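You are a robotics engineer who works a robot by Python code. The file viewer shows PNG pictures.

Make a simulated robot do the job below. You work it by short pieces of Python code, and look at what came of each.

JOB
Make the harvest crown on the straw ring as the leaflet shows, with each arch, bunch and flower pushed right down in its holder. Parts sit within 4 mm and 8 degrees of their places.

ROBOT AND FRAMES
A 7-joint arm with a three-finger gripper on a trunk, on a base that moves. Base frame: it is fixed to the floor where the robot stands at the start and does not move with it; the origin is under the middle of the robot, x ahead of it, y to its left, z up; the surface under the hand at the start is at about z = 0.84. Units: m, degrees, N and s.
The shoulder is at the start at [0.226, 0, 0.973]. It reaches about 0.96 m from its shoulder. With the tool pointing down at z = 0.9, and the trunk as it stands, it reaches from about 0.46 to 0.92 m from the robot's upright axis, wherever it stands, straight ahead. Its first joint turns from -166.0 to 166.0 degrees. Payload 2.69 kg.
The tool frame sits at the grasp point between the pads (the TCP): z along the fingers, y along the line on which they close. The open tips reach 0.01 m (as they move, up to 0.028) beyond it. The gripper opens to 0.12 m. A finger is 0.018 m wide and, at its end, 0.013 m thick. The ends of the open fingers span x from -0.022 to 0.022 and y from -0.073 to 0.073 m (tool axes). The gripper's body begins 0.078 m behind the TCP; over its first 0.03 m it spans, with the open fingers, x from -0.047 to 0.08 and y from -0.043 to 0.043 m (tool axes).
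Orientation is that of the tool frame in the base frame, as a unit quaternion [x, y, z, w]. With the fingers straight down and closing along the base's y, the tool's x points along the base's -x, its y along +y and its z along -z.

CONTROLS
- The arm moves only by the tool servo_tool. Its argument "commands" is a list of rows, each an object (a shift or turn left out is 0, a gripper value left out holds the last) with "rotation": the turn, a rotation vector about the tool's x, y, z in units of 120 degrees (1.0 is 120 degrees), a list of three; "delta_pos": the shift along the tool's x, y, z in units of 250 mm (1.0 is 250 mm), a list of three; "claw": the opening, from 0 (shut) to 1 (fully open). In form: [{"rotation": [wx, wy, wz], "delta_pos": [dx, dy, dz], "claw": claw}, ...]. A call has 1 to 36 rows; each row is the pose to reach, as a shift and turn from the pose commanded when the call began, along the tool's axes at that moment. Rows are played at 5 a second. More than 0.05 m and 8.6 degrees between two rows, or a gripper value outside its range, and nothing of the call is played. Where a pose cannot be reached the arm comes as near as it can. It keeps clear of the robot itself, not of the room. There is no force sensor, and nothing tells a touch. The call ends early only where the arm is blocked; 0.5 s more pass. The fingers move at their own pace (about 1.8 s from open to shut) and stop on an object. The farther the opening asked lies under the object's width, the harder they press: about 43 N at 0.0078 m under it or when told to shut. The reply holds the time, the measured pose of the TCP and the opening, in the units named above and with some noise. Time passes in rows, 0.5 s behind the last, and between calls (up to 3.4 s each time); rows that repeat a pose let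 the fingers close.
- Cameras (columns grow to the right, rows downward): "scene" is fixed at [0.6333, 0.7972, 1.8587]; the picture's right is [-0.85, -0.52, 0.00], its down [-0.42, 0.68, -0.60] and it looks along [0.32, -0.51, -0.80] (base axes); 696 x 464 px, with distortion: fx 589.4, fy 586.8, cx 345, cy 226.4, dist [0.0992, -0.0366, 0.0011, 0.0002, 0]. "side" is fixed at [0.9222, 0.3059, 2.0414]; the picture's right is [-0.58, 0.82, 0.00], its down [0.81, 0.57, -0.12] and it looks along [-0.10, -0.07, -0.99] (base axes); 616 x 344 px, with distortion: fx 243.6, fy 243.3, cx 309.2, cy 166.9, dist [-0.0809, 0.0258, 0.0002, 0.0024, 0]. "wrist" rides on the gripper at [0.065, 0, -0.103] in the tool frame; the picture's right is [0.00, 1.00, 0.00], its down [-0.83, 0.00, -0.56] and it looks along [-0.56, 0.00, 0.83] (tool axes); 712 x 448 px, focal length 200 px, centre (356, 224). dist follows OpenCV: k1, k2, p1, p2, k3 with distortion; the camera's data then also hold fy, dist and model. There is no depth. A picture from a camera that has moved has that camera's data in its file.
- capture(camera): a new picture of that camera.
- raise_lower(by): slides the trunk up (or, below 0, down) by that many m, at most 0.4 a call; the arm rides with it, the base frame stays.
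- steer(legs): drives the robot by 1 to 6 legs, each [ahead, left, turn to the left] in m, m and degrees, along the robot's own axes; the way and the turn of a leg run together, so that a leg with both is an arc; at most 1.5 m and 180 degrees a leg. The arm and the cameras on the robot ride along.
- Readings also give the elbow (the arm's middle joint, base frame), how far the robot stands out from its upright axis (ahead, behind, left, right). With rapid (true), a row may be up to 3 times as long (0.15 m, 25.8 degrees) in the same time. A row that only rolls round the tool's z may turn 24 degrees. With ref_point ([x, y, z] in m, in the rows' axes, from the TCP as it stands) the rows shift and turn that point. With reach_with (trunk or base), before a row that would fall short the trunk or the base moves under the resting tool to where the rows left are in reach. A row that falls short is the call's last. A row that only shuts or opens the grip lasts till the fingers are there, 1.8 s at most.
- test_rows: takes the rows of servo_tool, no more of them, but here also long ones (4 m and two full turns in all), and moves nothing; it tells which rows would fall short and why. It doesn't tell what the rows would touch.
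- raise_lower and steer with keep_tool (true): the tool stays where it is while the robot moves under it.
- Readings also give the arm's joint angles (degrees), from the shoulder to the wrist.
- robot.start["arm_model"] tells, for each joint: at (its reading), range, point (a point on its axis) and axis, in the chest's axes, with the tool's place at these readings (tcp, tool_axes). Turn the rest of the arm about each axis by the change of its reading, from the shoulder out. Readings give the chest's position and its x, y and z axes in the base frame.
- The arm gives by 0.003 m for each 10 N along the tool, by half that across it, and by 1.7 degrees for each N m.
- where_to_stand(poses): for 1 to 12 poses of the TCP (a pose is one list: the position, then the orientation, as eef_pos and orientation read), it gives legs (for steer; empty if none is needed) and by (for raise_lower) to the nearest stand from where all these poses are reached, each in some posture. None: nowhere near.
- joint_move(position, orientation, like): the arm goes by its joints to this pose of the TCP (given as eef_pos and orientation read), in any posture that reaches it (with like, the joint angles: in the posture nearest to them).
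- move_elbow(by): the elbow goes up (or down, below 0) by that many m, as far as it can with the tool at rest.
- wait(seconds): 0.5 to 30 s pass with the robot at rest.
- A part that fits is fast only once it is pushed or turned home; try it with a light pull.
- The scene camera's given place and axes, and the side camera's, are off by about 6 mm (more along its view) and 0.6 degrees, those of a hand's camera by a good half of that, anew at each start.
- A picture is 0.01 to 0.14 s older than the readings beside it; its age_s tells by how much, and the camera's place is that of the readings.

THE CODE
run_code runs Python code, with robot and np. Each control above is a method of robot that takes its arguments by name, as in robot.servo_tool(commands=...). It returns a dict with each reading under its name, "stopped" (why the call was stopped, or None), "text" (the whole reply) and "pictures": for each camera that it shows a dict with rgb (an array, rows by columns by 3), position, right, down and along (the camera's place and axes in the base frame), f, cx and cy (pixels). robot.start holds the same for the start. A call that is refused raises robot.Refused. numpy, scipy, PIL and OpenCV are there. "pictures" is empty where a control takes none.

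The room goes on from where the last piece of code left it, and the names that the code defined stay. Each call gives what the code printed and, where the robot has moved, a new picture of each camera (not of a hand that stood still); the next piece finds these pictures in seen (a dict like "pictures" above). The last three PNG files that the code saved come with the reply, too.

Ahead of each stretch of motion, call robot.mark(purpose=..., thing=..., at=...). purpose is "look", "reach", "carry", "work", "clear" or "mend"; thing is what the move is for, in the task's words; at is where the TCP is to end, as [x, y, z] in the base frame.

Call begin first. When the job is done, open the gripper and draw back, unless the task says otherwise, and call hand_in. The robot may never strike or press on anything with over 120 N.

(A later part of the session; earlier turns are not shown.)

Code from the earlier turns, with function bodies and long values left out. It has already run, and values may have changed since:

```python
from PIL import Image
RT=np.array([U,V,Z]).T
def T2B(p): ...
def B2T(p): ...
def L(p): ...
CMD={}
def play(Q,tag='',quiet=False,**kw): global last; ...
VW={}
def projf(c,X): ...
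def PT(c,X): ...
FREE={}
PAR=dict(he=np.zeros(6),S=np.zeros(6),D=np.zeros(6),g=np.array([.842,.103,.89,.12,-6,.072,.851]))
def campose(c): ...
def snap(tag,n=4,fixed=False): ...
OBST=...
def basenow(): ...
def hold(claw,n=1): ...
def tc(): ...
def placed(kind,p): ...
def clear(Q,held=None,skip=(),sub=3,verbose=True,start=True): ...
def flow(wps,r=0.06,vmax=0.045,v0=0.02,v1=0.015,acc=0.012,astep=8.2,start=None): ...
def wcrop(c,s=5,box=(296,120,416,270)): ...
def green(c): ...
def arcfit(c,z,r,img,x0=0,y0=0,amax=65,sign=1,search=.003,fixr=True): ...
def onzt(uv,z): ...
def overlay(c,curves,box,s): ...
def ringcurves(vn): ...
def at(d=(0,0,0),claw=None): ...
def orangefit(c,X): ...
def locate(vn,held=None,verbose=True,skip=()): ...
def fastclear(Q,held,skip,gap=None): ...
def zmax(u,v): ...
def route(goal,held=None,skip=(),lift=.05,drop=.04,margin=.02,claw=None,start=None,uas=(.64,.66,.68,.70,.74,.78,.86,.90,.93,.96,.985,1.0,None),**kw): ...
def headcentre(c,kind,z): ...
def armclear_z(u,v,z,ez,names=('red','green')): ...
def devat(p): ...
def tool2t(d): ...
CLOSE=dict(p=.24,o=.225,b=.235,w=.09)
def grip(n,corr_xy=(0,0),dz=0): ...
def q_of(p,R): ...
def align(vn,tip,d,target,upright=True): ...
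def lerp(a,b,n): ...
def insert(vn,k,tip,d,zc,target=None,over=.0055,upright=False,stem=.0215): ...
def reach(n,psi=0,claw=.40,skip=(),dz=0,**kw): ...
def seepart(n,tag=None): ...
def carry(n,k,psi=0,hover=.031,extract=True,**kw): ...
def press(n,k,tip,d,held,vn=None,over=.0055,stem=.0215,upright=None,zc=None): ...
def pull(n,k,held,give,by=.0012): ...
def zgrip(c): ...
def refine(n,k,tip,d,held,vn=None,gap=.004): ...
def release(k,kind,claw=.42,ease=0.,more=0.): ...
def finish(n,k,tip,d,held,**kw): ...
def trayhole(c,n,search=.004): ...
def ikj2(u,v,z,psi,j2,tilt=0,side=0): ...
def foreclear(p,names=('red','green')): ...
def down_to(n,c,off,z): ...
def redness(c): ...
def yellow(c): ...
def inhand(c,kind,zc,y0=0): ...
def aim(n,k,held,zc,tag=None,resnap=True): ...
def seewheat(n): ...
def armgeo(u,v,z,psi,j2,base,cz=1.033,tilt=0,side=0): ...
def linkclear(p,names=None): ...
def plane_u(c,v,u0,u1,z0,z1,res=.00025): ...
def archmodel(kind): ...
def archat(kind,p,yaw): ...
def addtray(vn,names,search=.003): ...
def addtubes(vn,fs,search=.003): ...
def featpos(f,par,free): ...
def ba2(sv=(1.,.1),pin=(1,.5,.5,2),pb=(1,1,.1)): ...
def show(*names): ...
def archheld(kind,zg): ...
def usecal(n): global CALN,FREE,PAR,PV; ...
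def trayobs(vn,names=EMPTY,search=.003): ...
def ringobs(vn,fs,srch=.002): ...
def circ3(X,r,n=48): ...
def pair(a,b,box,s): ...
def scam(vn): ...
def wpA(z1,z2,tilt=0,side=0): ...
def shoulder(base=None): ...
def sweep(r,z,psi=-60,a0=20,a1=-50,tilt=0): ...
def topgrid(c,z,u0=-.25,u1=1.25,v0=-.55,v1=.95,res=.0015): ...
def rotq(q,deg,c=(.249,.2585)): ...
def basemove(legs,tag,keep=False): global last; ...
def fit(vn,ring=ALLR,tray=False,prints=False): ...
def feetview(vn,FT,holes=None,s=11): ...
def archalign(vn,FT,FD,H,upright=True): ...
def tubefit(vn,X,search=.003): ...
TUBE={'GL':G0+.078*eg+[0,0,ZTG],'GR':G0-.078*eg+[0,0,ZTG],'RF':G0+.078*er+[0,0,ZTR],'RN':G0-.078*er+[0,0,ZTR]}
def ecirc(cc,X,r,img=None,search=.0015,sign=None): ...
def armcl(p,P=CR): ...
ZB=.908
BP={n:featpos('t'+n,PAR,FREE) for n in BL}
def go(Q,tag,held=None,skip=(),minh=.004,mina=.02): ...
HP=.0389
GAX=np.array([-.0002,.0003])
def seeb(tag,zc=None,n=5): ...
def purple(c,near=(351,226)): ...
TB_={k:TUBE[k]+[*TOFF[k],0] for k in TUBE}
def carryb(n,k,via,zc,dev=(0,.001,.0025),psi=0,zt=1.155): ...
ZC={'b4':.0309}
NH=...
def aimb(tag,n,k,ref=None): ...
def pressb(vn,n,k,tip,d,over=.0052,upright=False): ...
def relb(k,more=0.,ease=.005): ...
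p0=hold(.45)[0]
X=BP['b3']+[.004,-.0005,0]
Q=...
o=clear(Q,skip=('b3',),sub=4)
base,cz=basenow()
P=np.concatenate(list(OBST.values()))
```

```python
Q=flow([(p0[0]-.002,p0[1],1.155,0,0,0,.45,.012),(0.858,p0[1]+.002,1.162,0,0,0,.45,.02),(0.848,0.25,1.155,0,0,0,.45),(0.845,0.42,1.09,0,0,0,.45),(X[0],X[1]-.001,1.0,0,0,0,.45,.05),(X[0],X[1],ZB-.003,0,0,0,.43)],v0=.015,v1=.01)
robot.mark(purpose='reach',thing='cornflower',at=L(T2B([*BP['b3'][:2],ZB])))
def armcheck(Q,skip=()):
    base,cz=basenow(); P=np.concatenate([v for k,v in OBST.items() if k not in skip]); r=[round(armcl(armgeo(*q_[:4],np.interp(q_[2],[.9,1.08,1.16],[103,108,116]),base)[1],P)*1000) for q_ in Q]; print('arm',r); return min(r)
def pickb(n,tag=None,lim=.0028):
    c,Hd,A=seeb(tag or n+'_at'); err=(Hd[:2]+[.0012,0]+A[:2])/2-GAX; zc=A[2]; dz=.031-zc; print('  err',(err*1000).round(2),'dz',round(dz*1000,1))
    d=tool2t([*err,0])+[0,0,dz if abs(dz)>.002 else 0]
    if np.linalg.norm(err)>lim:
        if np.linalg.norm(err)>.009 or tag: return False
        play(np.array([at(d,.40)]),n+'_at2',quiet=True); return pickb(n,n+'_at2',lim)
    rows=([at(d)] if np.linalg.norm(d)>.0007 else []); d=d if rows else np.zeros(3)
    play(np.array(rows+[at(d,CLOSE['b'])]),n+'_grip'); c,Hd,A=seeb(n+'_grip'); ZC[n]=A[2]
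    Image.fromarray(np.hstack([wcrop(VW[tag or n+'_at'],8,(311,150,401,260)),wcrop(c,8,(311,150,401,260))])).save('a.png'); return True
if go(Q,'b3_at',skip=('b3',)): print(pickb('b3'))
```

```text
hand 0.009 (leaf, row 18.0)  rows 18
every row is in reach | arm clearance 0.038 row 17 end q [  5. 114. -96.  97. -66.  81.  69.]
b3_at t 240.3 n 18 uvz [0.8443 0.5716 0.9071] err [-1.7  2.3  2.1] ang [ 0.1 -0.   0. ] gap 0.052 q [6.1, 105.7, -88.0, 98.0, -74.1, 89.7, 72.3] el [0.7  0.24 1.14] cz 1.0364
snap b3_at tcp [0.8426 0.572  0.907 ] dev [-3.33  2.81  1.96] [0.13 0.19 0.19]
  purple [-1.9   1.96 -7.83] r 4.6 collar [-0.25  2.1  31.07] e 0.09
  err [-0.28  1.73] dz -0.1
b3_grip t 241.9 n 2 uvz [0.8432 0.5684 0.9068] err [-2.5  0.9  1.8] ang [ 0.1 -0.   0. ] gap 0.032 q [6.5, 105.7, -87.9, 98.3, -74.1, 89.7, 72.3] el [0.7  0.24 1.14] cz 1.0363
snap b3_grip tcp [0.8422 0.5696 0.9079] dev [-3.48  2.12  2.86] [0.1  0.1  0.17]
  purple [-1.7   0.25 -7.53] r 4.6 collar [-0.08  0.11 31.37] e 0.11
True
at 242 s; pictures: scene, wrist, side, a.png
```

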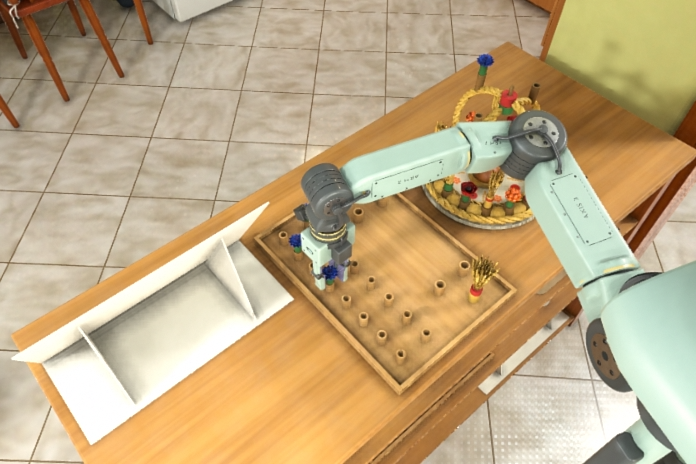

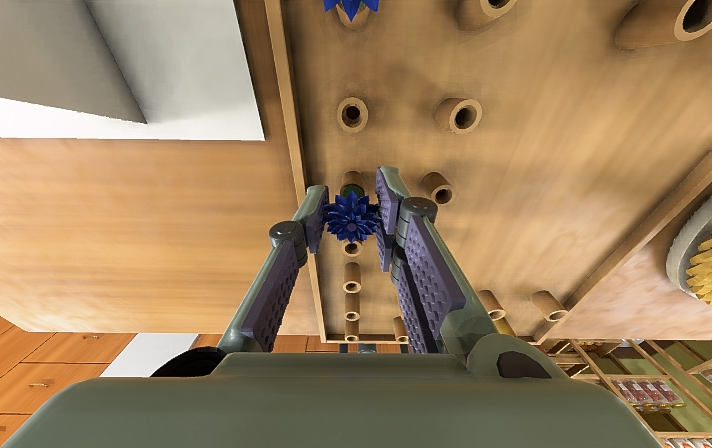

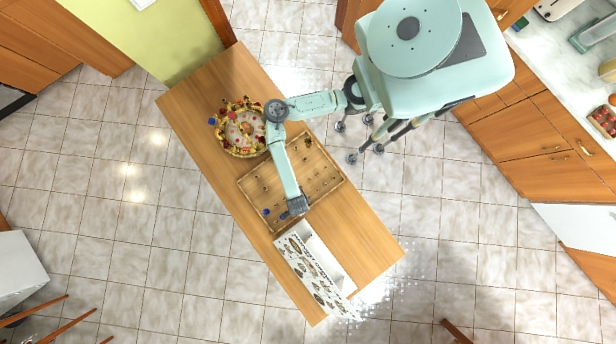

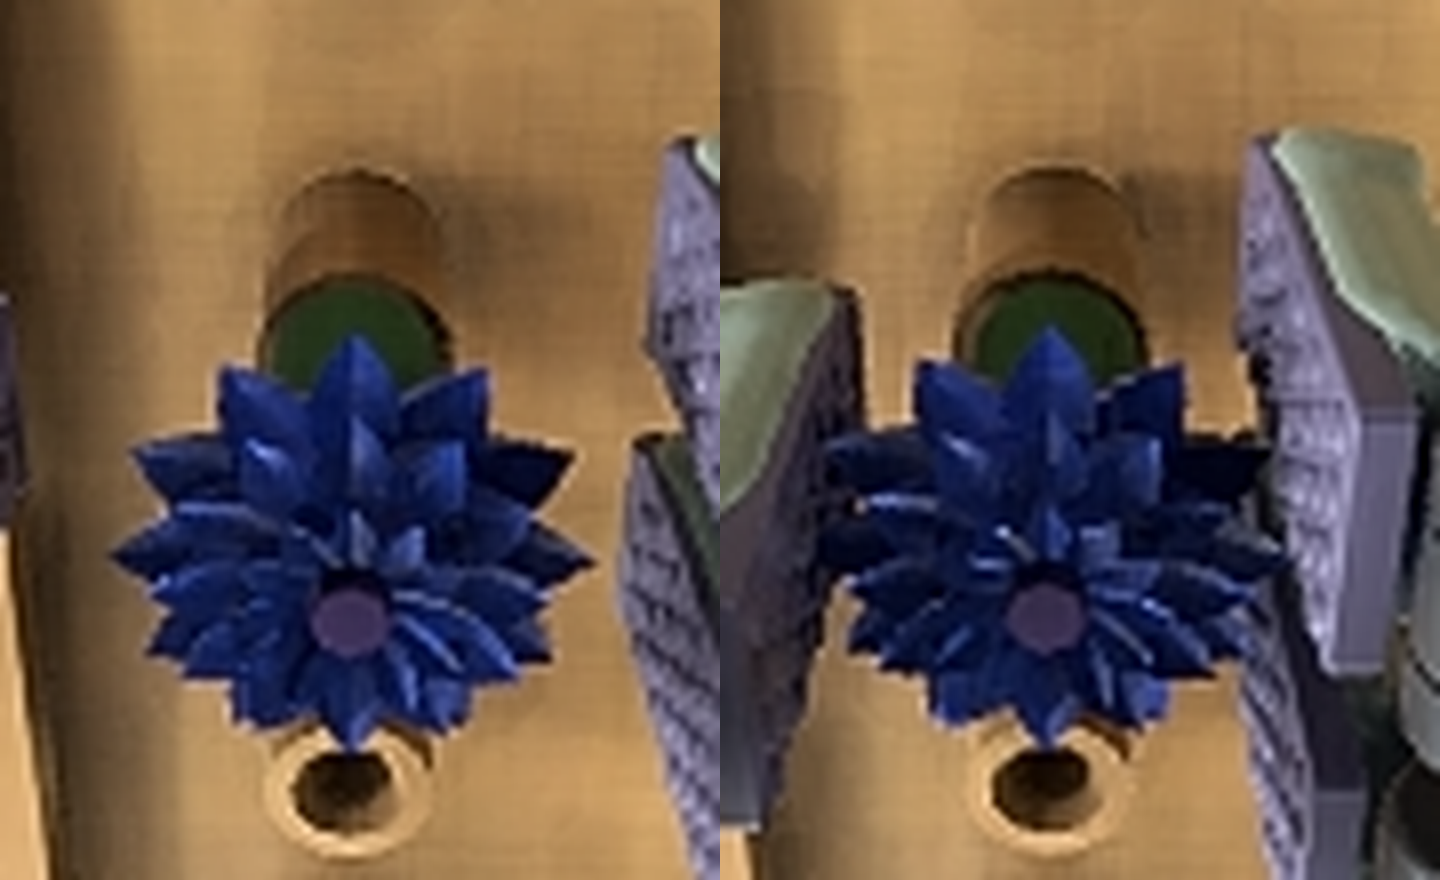

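```python
def emptied(n): OBST[n]=OBST['p4']+[*(BP[n]-featpos('tp4',PAR,FREE)),0]
Q,held=carryb('b3','GR',[(0.825,0.42,1.09),(0.803,0.22,1.157),(0.803,0.09,1.157)],ZC['b3'],dev=(-.0005,.001,.0022),zt=1.15)
o=clear(Q,held=held,skip=('b3',),sub=4); print([(Q[i,:3].round(3).tolist(),round(min(x[0] for x in o[4*i+1:4*i+5])*1000),round(min(x[2] for x in o[4*i+1:4*i+5])*1000),str(o[4*i+4][3])) for i in range(len(Q))]); 
robot.mark(purpose='carry',thing='cornflower',at=L(T2B(TB_['GR']+[0,0,ZC['b3']])))
if armcheck(Q,('b3',))>25 and go(Q,'b3_over',held=held,skip=('b3',)):
    emptied('b3'); c=snap('b3_over',8,fixed=True); p,R=fit('b3_over',ring=NH); tip,d,hl=aimb('b3_over','b3','GR')
```

```text
hand 0.011 (leaf, row 0.0) part -0.003 (green, row 21.0) rows 21
[([0.846, 0.567, 0.911], 11, 31, 'w2'), ([0.846, 0.567, 0.92], 11, 32, 'w2'), ([0.846, 0.567, 0.932], 11, 33, 'w2'), ([0.846, 0.567, 0.947], 11, 36, 'w2'), ([0.845, 0.566, 0.971], 11, 44, 'w2'), ([0.843, 0.545, 0.998], 17, 62, 'w3'), ([0.838, 0.511, 1.023], 42, 78, 'w3'), ([0.833, 0.477, 1.048], 81, 97, 'w3'), ([0.828, 0.442, 1.072], 119, 127, 'w3'), ([0.824, 0.405, 1.092], 159, 160, 'top'), ([0.819, 0.366, 1.108], 145, 159, 'green'), ([0.815, 0.326, 1.121], 108, 131, 'green'), ([0.81, 0.286, 1.135], 75, 97, 'green'), ([0.806, 0.246, 1.147], 52, 66, 'green'), ([0.804, 0.204, 1.154], 48, 45, 'green'), ([0.803, 0.161, 1.157], 34, 42, 'green'), ([0.804, 0.119, 1.157], 21, 21, 'red'), ([0.811, 0.077, 1.155], 23, 18, 'red'), ([0.823, 0.046, 1.152], 22, 23, 'green'), ([0.832, 0.026, 1.145], 33, 10, 'green'), ([0.833, 0.025, 1.132], 27, -3, 'green')]
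arm [40, 40, 40, 40, 46, 64, 56, 54, 59, 74, 97, 122, 144, 161, 175, 171, 164, 159, 156, 151, 140]
hand 0.011 (leaf, row 0.0) part -0.003 (green, row 21.0) rows 21
every row is in reach | arm clearance 0.040 row 1 end q [ 51. 118. -77.  62. -70. 114.  -2.]
b3_over t 246.5 n 21 uvz [0.8311 0.0292 1.1376] err [-1.7  4.   5.6] ang [ 0.3  0.2 -0. ] gap 0.032 q [51.4, 118.7, -77.0, 61.1, -69.1, 114.2, -2.4] el [0.51 0.08 1.22] cz 1.036
snap b3_over tcp [0.8302 0.028  1.137 ] dev [-2.65  2.74  5.02] [0.12 0.4  0.32]
b3_over  r1(-0.9,0.8) r5(-0.9,0.8) Xr9 r13(-0.8,0.9) Xo3 Xo7 o11(-0.6,0.7) o15(-1.0,0.9)
b3_over  r1(-0.0,0.0) r5(0.0,0.0) Xr9 r13(-0.0,0.1) Xo3 Xo7 o11(0.1,-0.1) o15(-0.1,0.0)
pnp b3_over 5 rms 0.03 pv [ 0.52 -0.15 -0.79  0.04  0.03  0.07] tcp [0.8308 0.0274 1.1375] dev [-2.    2.16  5.54] [0.06 0.35 0.28]
  collar [-0.51  0.56 31.37] shift in grip [-0.43  0.46  0.  ] [-0.06  0.09  0.  ] lean [-0.4  0.6] tip [-0.67  0.8  52.87] mouth [ 1.87  1.23 61.19]
at 246 s; pictures: scene, wrist, side, a.png
```

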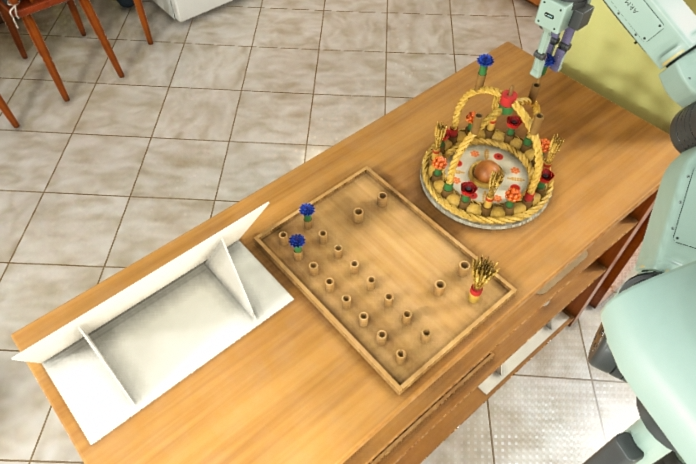

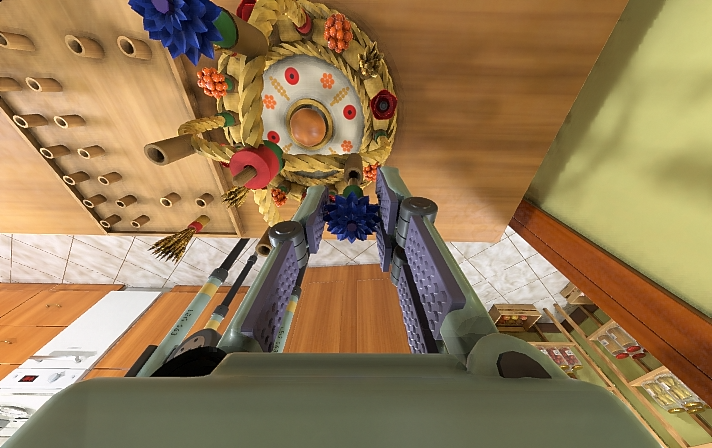

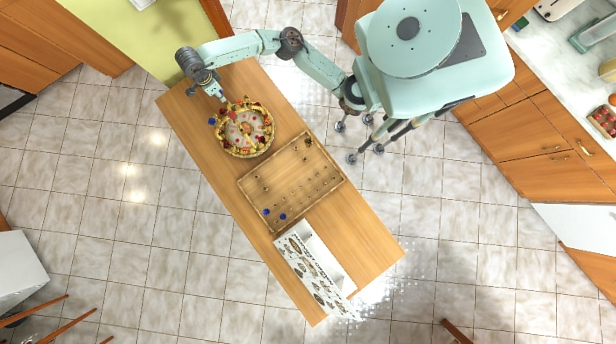

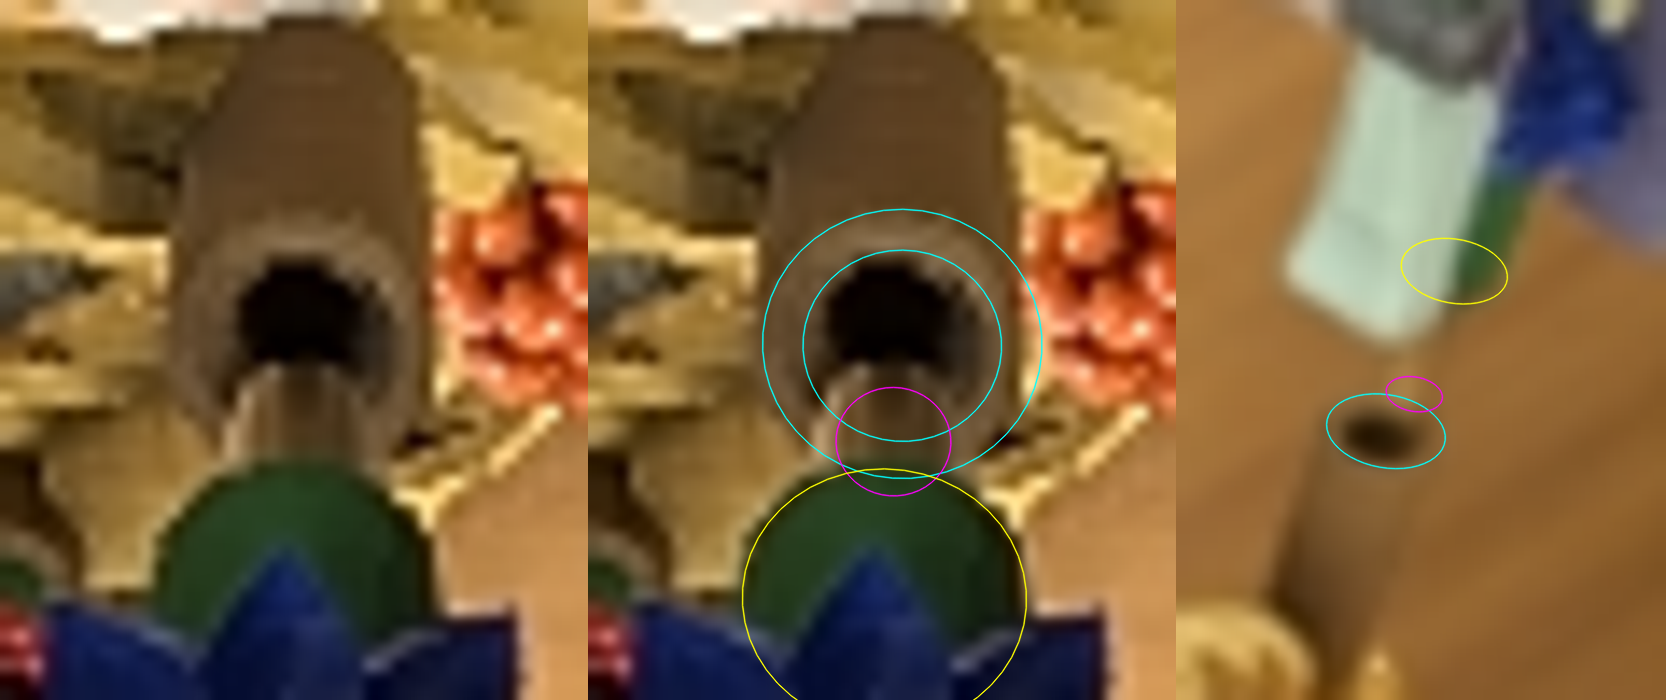

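```python
for k in('GR','GL','RN'): TB_[k]=TB_[k]+[-.0003,.0008,0]
dv=pressb('b3_over','b3','GR',np.array([.0002,.0002,.0529]),np.array([0,0,1.]),over=.0045)
```

```text
lateral fix [ 1.33 -0.22] gap 8.3
snap b3_in tcp [0.8347 0.027  1.1057] dev [0.49 1.98 8.  ] [-0.11  0.19  0.21]
b3_in  r1(0.5,-0.3) r5(0.7,-0.4) Xr9 r13(0.5,0.1) o3(0.6,-0.3) Xo7 o11(0.8,-0.1) o15(0.3,-0.1)
b3_in  r1(0.0,-0.0) r5(-0.0,-0.0) Xr9 r13(0.0,0.1) o3(0.1,0.1) Xo7 o11(0.1,-0.1) o15(-0.1,-0.0)
pnp b3_in 6 rms 0.04 pv [-0.02  0.64 -0.63 -0.04  0.02 -0.03] tcp [0.8344 0.027  1.1066] dev [0.24 1.96 8.92] [-0.11  0.23  0.24]
  collar [-0.22  0.49 31.37] shift in grip [-0.14  0.39  0.  ] [0.2  0.18 0.  ] lean [-0.4  0.4] tip [-0.37  0.64 52.87] mouth [-2.25 -0.13 30.29]
  give [ 2.2 -0.2  3.4] collar z 31.4
at 248 s; pictures: scene, wrist, side, a.png
```

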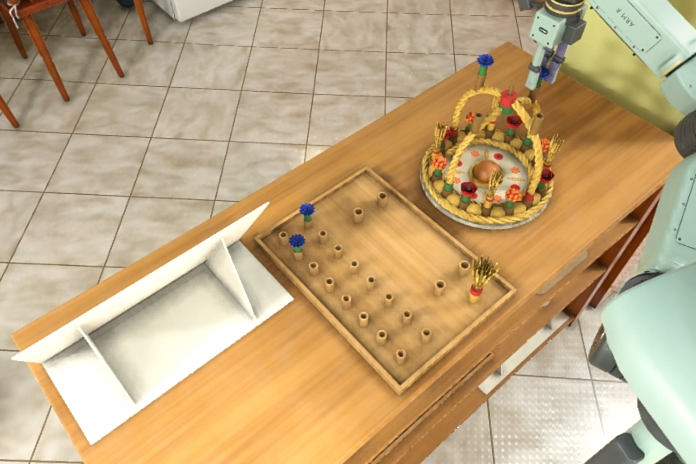

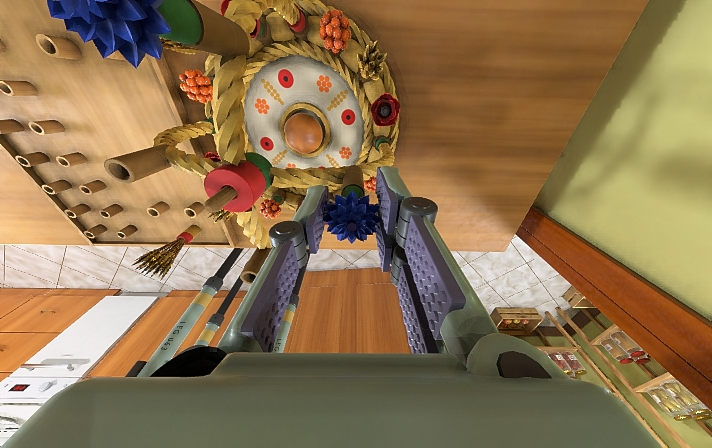

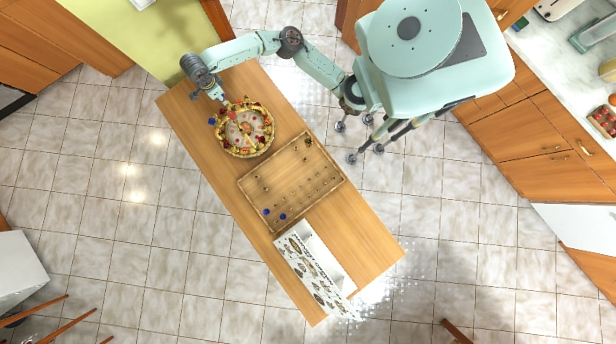

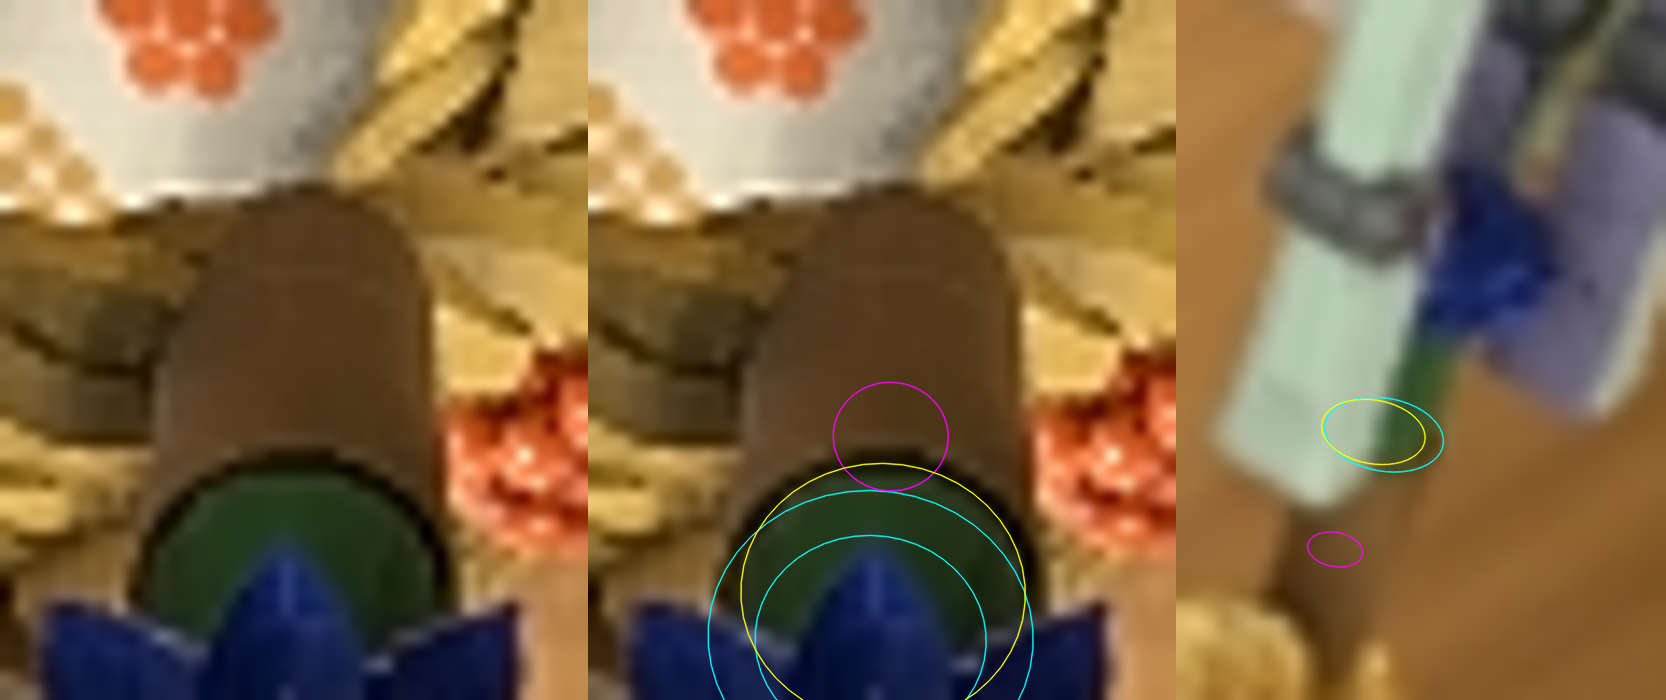

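```python
def relb(k,more=0.,ease=.005,dxy=(0,0)):
    if more: play(np.array([at((dxy[0]/2,dxy[1]/2,-more))]*2),'more',quiet=True); dxy=np.array(dxy)/2
    robot.mark(purpose='clear',thing='cornflower',at=L(T2B(TB_[k]+[0,0,.075])))
    play(np.array([at((*dxy,ease)),at((*dxy,ease),.45)]),'rel'+k,quiet=True); OBST['B'+k]=placed('b',TB_[k]+[0,0,.002])
relb('GR',.001,.0055,(-.0018,0))
c=snap('b3_rel',6); fit('b3_rel',ring=NH)
for k in('GL',):
    o=tubefit('b3_rel',TUBE[k],.002); print(k,o and ((o['X']-TUBE[k])*1000).round(2))
p0=hold(.45)[0]; X=BP['b2']+[.003,-.0022,0]
Q=flow([(p0[0],p0[1],1.16,0,0,0,.45,.012),(0.838,0.24,1.158,0,0,0,.45),(0.90,0.42,1.09,0,0,0,.45),(X[0],X[1]-.002,1.0,0,0,0,.43,.05),(X[0],X[1],ZB-.003,0,0,0,.42)],v0=.015,v1=.01)
o=clear(Q,skip=('b2',),sub=4); print([(Q[i,:3].round(3).tolist(),round(min(x[0] for x in o[4*i+1:4*i+5])*1000),str(o[4*i+4][1])) for i in range(len(Q))])
armcheck(Q,('b2','leaf')); armcheck(Q,('b2',))
```

```text
snap b3_rel tcp [0.8318 0.0274 1.1069] dev [-0.55  2.33  4.79] [-0.13  0.    0.27]
b3_rel  r1(-0.4,1.3) r5(-0.6,1.2) Xr9 r13(-0.4,1.1) o3(-0.5,1.4) Xo7 o11(-0.4,1.0) o15(-0.5,1.2)
b3_rel  r1(0.0,0.0) r5(-0.0,-0.1) Xr9 r13(0.0,-0.0) o3(0.0,0.1) Xo7 o11(0.1,-0.1) o15(-0.1,0.0)
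pnp b3_rel 6 rms 0.05 pv [ 0.62 -0.43  0.04 -0.    0.03  0.11] tcp [0.8322 0.0267 1.1067] dev [-0.22  1.64  4.52] [-0.22  0.    0.2 ]
GL [ 0.47 -0.39  0.  ]
hand 0.009 (BGR, row 0.0)  rows 19
[([0.832, 0.025, 1.122], 9, 'BGR'), ([0.832, 0.026, 1.153], 9, 'BGR'), ([0.833, 0.064, 1.16], 9, 'BGR'), ([0.835, 0.107, 1.159], 12, 'BGR'), ([0.836, 0.15, 1.159], 21, 'green'), ([0.837, 0.193, 1.158], 25, 'green'), ([0.842, 0.236, 1.154], 48, 'green'), ([0.851, 0.277, 1.144], 49, 'green'), ([0.864, 0.315, 1.13], 68, 'green'), ([0.877, 0.354, 1.115], 98, 'green'), ([0.89, 0.392, 1.1], 134, 'green'), ([0.903, 0.429, 1.082], 150, 'leaf'), ([0.914, 0.465, 1.062], 114, 'leaf'), ([0.925, 0.501, 1.04], 79, 'leaf'), ([0.936, 0.536, 1.017], 44, 'leaf'), ([0.943, 0.56, 0.983], 18, 'leaf'), ([0.945, 0.566, 0.946], 12, 'leaf'), ([0.945, 0.567, 0.92], 11, 'leaf'), ([0.945, 0.567, 0.905], 11, 'leaf')]
arm [117, 148, 156, 153, 158, 159, 148, 127, 104, 83, 68, 62, 68, 82, 98, 89, 85, 81, 78]
arm [117, 148, 156, 153, 158, 159, 148, 127, 104, 83, 68, 62, 68, 82, 70, 34, 19, 14, 12]
at 249 s; pictures: scene, wrist, side
```

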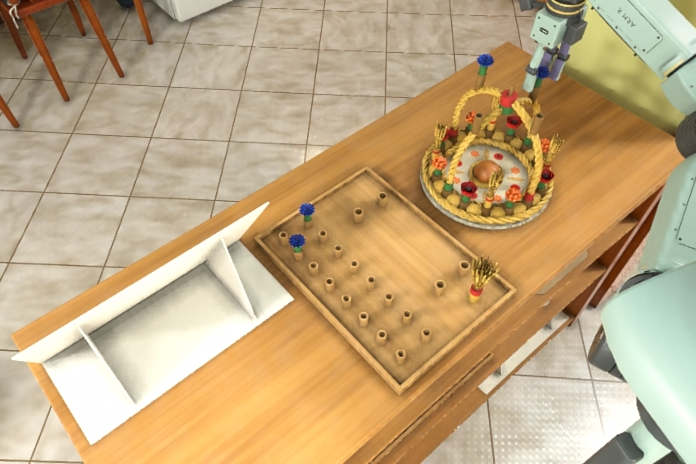

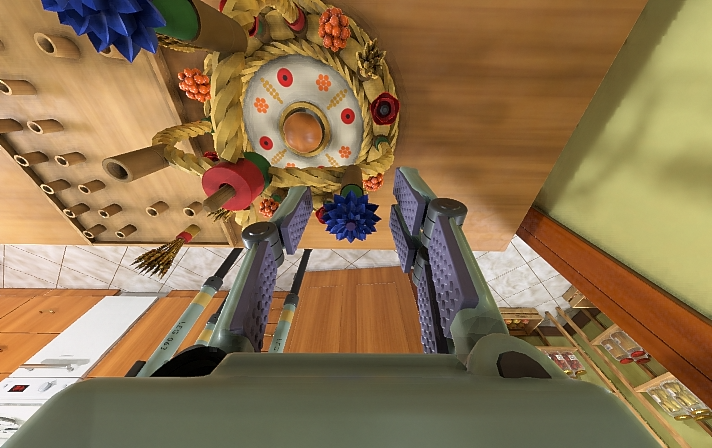

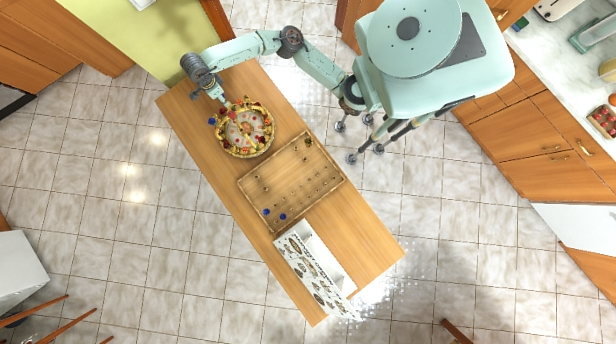

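```python
E=np.array([at((0,0,dz)) for dz in(.02,.044,.056)])
Q=np.r_[E,flow([(0.838,0.24,1.158,0,0,0,.45),(0.90,0.42,1.09,0,0,0,.45),(X[0],X[1]-.002,1.0,0,0,0,.43,.05),(X[0],X[1],ZB-.003,0,0,0,.42)],start=E[-1],v0=.015,v1=.01)]
robot.mark(purpose='reach',thing='cornflower',at=L(T2B([*BP['b2'][:2],ZB])))
if go(Q,'b2_at',skip=('b2',),mina=.01): print(pickb('b2'))
```

```text
hand 0.009 (BGR, row 0.0)  rows 21
every row is in reach | arm clearance 0.012 row 20 end q [ -3. 109. -99.  74. -70.  87.  55.]
b2_at t 254.1 n 21 uvz [0.9405 0.5701 0.9051] err [-4.4  2.9  0.1] ang [ 0.2  0.3 -0.3] gap 0.0513 q [-2.4, 106.6, -95.3, 75.0, -72.4, 89.7, 56.7] el [0.72 0.29 1.14] cz 1.0355
snap b2_at tcp [0.941  0.5709 0.9055] dev [-3.9   3.73  0.52] [-0.2   0.24  0.11]
  purple [ 1.43  0.76 -9.55] r 4.7 collar [ 2.99  0.93 29.35] e 0.10
  err [3.01 0.54] dz 1.7
snap b2_at2 tcp [0.9407 0.5682 0.9064] dev [-7.22  1.65  1.44] [-0.08  0.44  0.13]
  purple [-2.27  0.27 -8.44] r 4.6 collar [-0.47  0.22 30.46] e 0.10
  err [-0.57 -0.06] dz 0.5
b2_grip t 256.1 n 1 uvz [0.9437 0.5698 0.9063] err [-4.3  3.2  1.3] ang [ 0.1  0.3 -0.3] gap 0.0324 q [-2.7, 106.5, -95.4, 74.2, -72.5, 89.8, 56.2] el [0.72 0.29 1.13] cz 1.0355
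snap b2_grip tcp [0.9407 0.5683 0.9064] dev [-7.21  1.67  1.44] [-0.07  0.43  0.12]
  purple [-2.32  0.2  -8.49] r 4.6 collar [-0.5   0.21 30.41] e 0.10
True
at 256 s; pictures: scene, wrist, side, a.png
```

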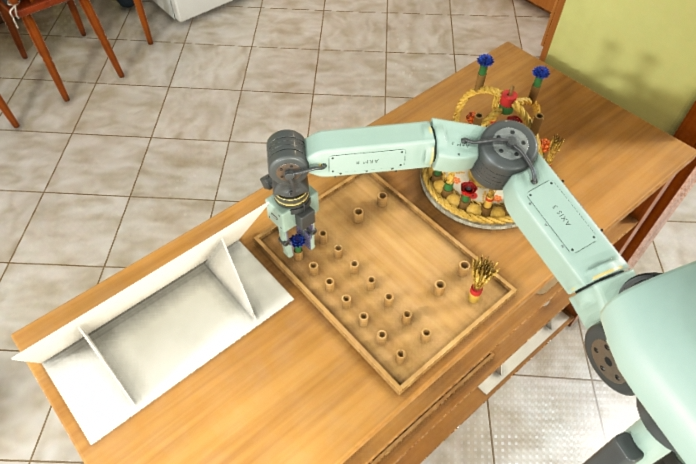

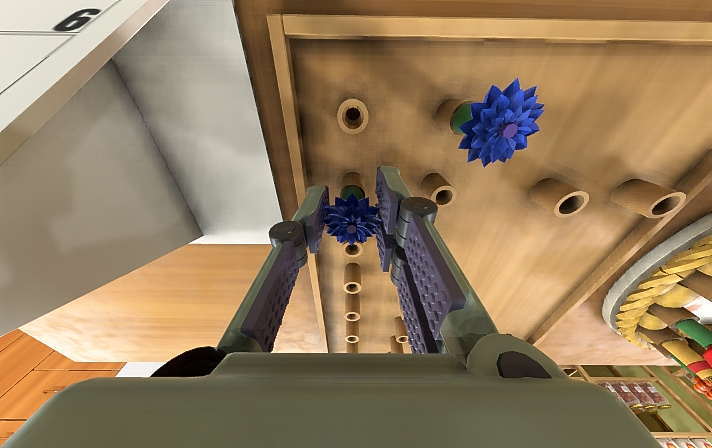

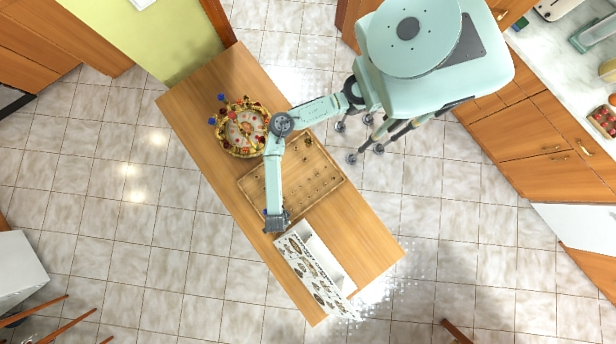

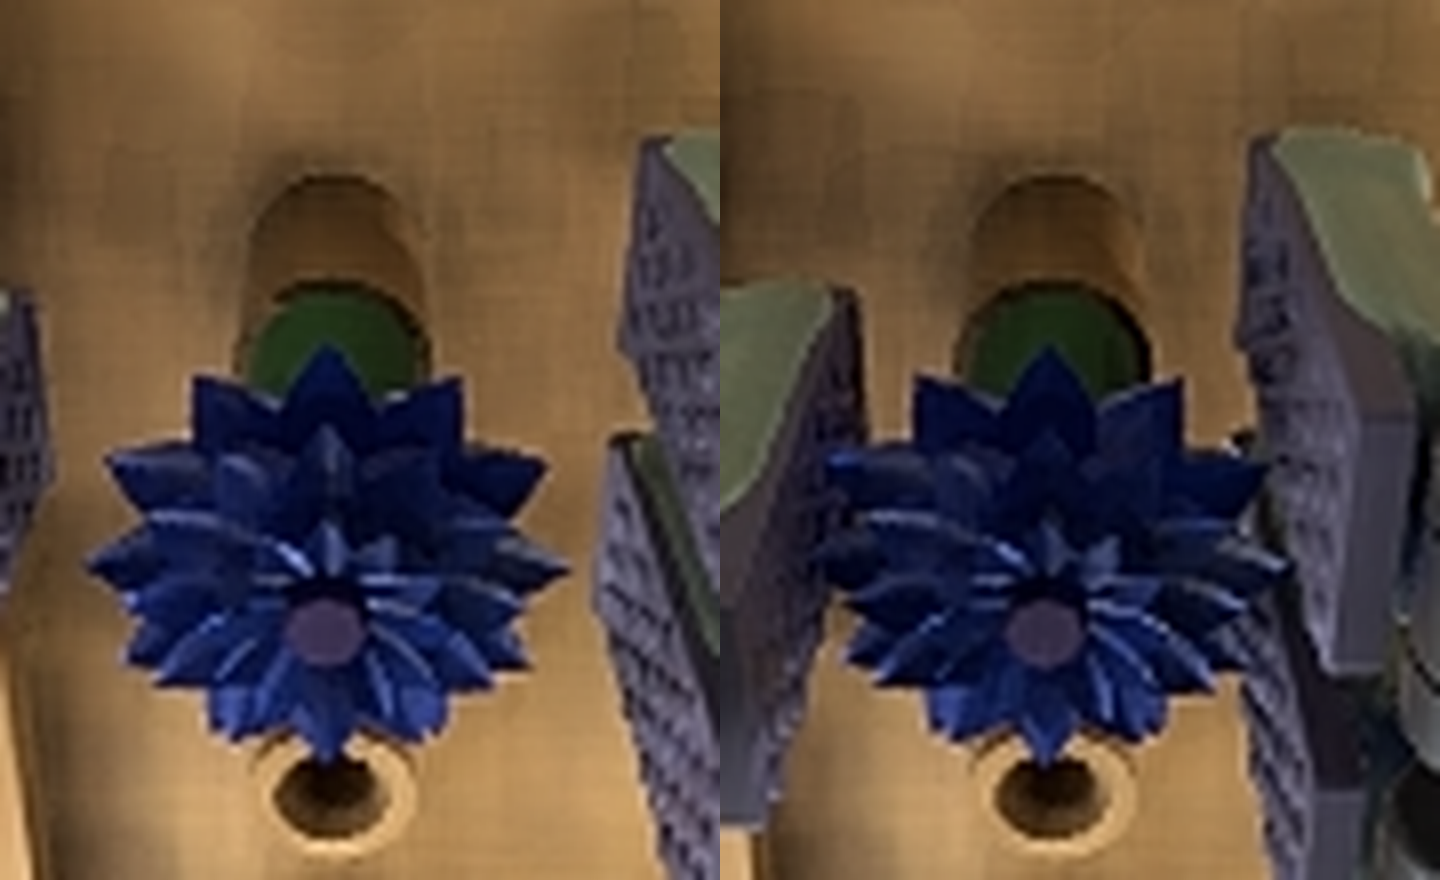

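```python
TB_['RN']=TUBE['RN']+[.0007,0,0]; TB_['GL']=TUBE['GL']+[.0005,-.0002,0]
Q,held=carryb('b2','RN',[(0.875,0.42,1.09),(0.775,0.22,1.156)],ZC['b2'],dev=(-.0015,.0015,.003),zt=1.155)
o=clear(Q,held=held,skip=('b2',),sub=4); print([(Q[i,:3].round(3).tolist(),round(min(x[0] for x in o[4*i+1:4*i+5])*1000),round(min(x[2] for x in o[4*i+1:4*i+5])*1000),str(o[4*i+4][3])) for i in range(len(Q))]); 
robot.mark(purpose='carry',thing='cornflower',at=L(T2B(TB_['RN']+[0,0,ZC['b2']])))
if armcheck(Q,('b2','leaf'))>25 and go(Q,'b2_over',held=held,skip=('b2',),mina=.01):
    emptied('b2'); c=snap('b2_over',8,fixed=True); p,R=fit('b2_over',ring=NH); tip,d,hl=aimb('b2_over','b2','RN')
```

```text
hand 0.011 (leaf, row 0.0) part -0.004 (red, row 19.0) rows 19
[([0.948, 0.567, 0.911], 11, 29, 'w1'), ([0.948, 0.567, 0.92], 11, 30, 'w1'), ([0.948, 0.567, 0.932], 11, 30, 'w1'), ([0.948, 0.567, 0.947], 11, 34, 'w1'), ([0.947, 0.565, 0.972], 12, 43, 'b1'), ([0.937, 0.544, 0.999], 19, 53, 'b1'), ([0.92, 0.511, 1.023], 43, 61, 'b1'), ([0.904, 0.479, 1.047], 80, 82, 'b1'), ([0.888, 0.446, 1.07], 115, 115, 'b1'), ([0.87, 0.411, 1.09], 152, 153, 'b1'), ([0.852, 0.374, 1.105], 150, 162, 'green'), ([0.833, 0.336, 1.118], 117, 135, 'green'), ([0.814, 0.299, 1.13], 84, 108, 'green'), ([0.796, 0.261, 1.142], 63, 83, 'green'), ([0.781, 0.221, 1.151], 58, 69, 'green'), ([0.771, 0.179, 1.155], 46, 57, 'red'), ([0.767, 0.143, 1.155], 31, 23, 'red'), ([0.765, 0.119, 1.155], 31, 6, 'red'), ([0.764, 0.111, 1.146], 25, -4, 'red')]
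arm [80, 81, 82, 84, 87, 94, 79, 65, 59, 64, 81, 106, 137, 161, 183, 182, 174, 171, 163]
hand 0.011 (leaf, row 0.0) part -0.004 (red, row 19.0) rows 19
every row is in reach | arm clearance 0.013 row 0 end q [ 62. 118. -65.  86. -61. 114.  16.]
b2_over t 260.4 n 19 uvz [0.7635 0.1112 1.1495] err [-0.6  0.6  3.9] ang [ 0.2  0.3 -0.3] gap 0.0324 q [62.8, 118.4, -64.8, 85.4, -60.9, 114.6, 15.6] el [0.45 0.05 1.22] cz 1.0357
snap b2_over tcp [0.7632 0.1104 1.1476] dev [-0.79 -0.15  1.97] [-0.16  0.29  0.19]
b2_over  r1(-0.8,0.2) r5(-0.6,0.1) r9(-0.2,0.2) Xr13 Xo3 o7(-0.8,0.2) o11(-0.2,0.2) Xo15
b2_over  r1(-0.1,-0.1) r5(0.1,0.0) r9(0.2,0.1) Xr13 Xo3 o7(-0.3,0.2) o11(0.2,-0.1) Xo15
pnp b2_over 5 rms 0.09 pv [ 0.08  0.31 -0.7   0.06 -0.04  0.09] tcp [0.7635 0.1105 1.1483] dev [-0.56 -0.14  2.66] [-0.17  0.23  0.09]
  collar [-1.94  0.07 30.41] shift in grip [-1.44 -0.14  0.  ] [0.1  0.21 0.  ] lean [-1.8 -0.6] tip [-2.62 -0.15 51.91] mouth [-0.71 -1.81 56.56]
at 260 s; pictures: scene, wrist, side, a.png
```

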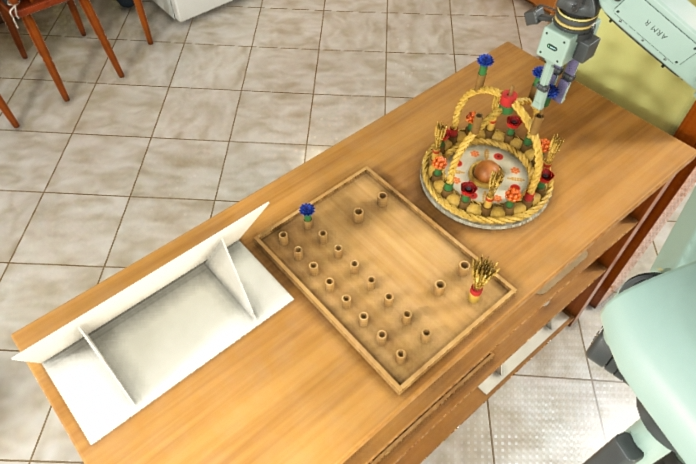

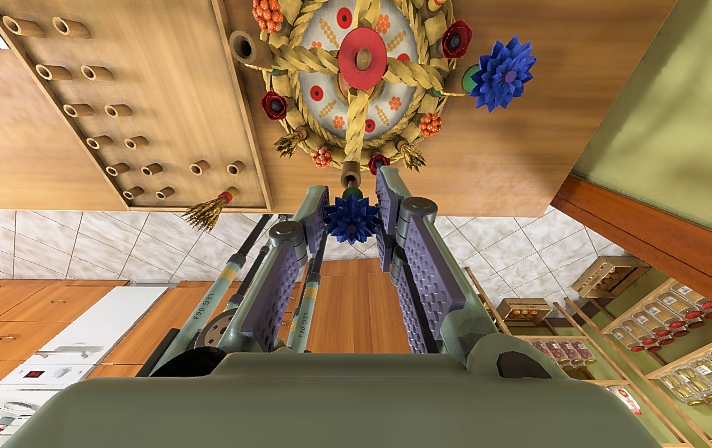

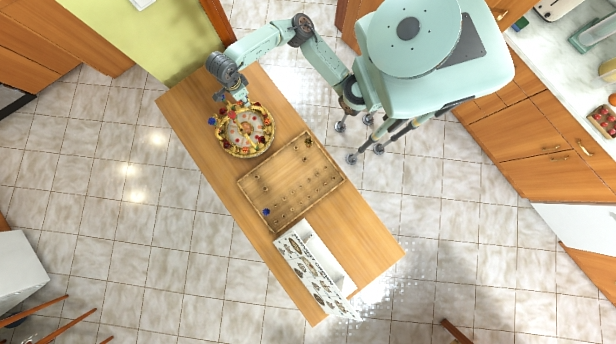

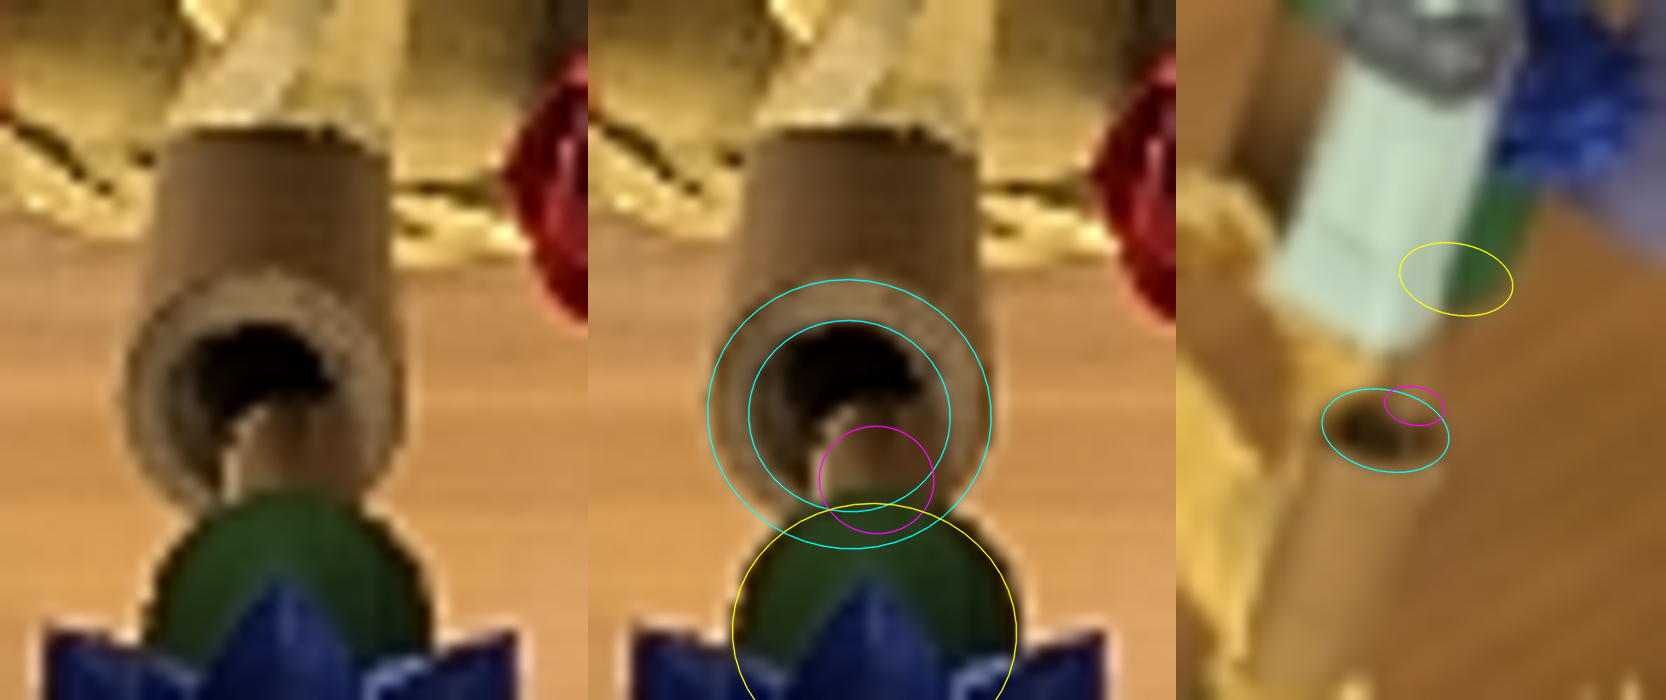

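```python
dv=pressb('b2_over','b2','RN',np.array([-.0009,-.0002,.0519]),np.array([0,0,1.]),over=.0056)
```

```text
lateral fix [0.17 1.6 ] gap 4.7
snap b2_in tcp [0.7639 0.1145 1.12  ] dev [-0.31  2.28  6.2 ] [-0.13  0.17  0.14]
b2_in  r1(-1.4,1.5) r5(-1.1,1.3) Xr9 Xr13 Xo3 o7(-1.3,1.7) o11(-0.9,1.6) Xo15
b2_in  r1(-0.1,-0.0) r5(0.1,-0.1) Xr9 Xr13 Xo3 o7(-0.2,0.3) o11(0.2,-0.0) Xo15
pnp b2_in 4 rms 0.10 pv [ 0.94 -0.04 -0.88  0.1   0.04  0.1 ] tcp [0.7646 0.1134 1.1206] dev [0.4  1.26 6.8 ] [-0.22  0.07  0.08]
  collar [-1.14  0.42 30.41] shift in grip [-0.64  0.21  0.  ] [ 0.02  0.22 -0.  ] lean [-0.5 -0.1] tip [-1.34  0.38 51.91] mouth [-2.03  1.25 28.94]
  give [1.  1.4 4.1] collar z 30.4
at 262 s; pictures: scene, wrist, side, a.png
```

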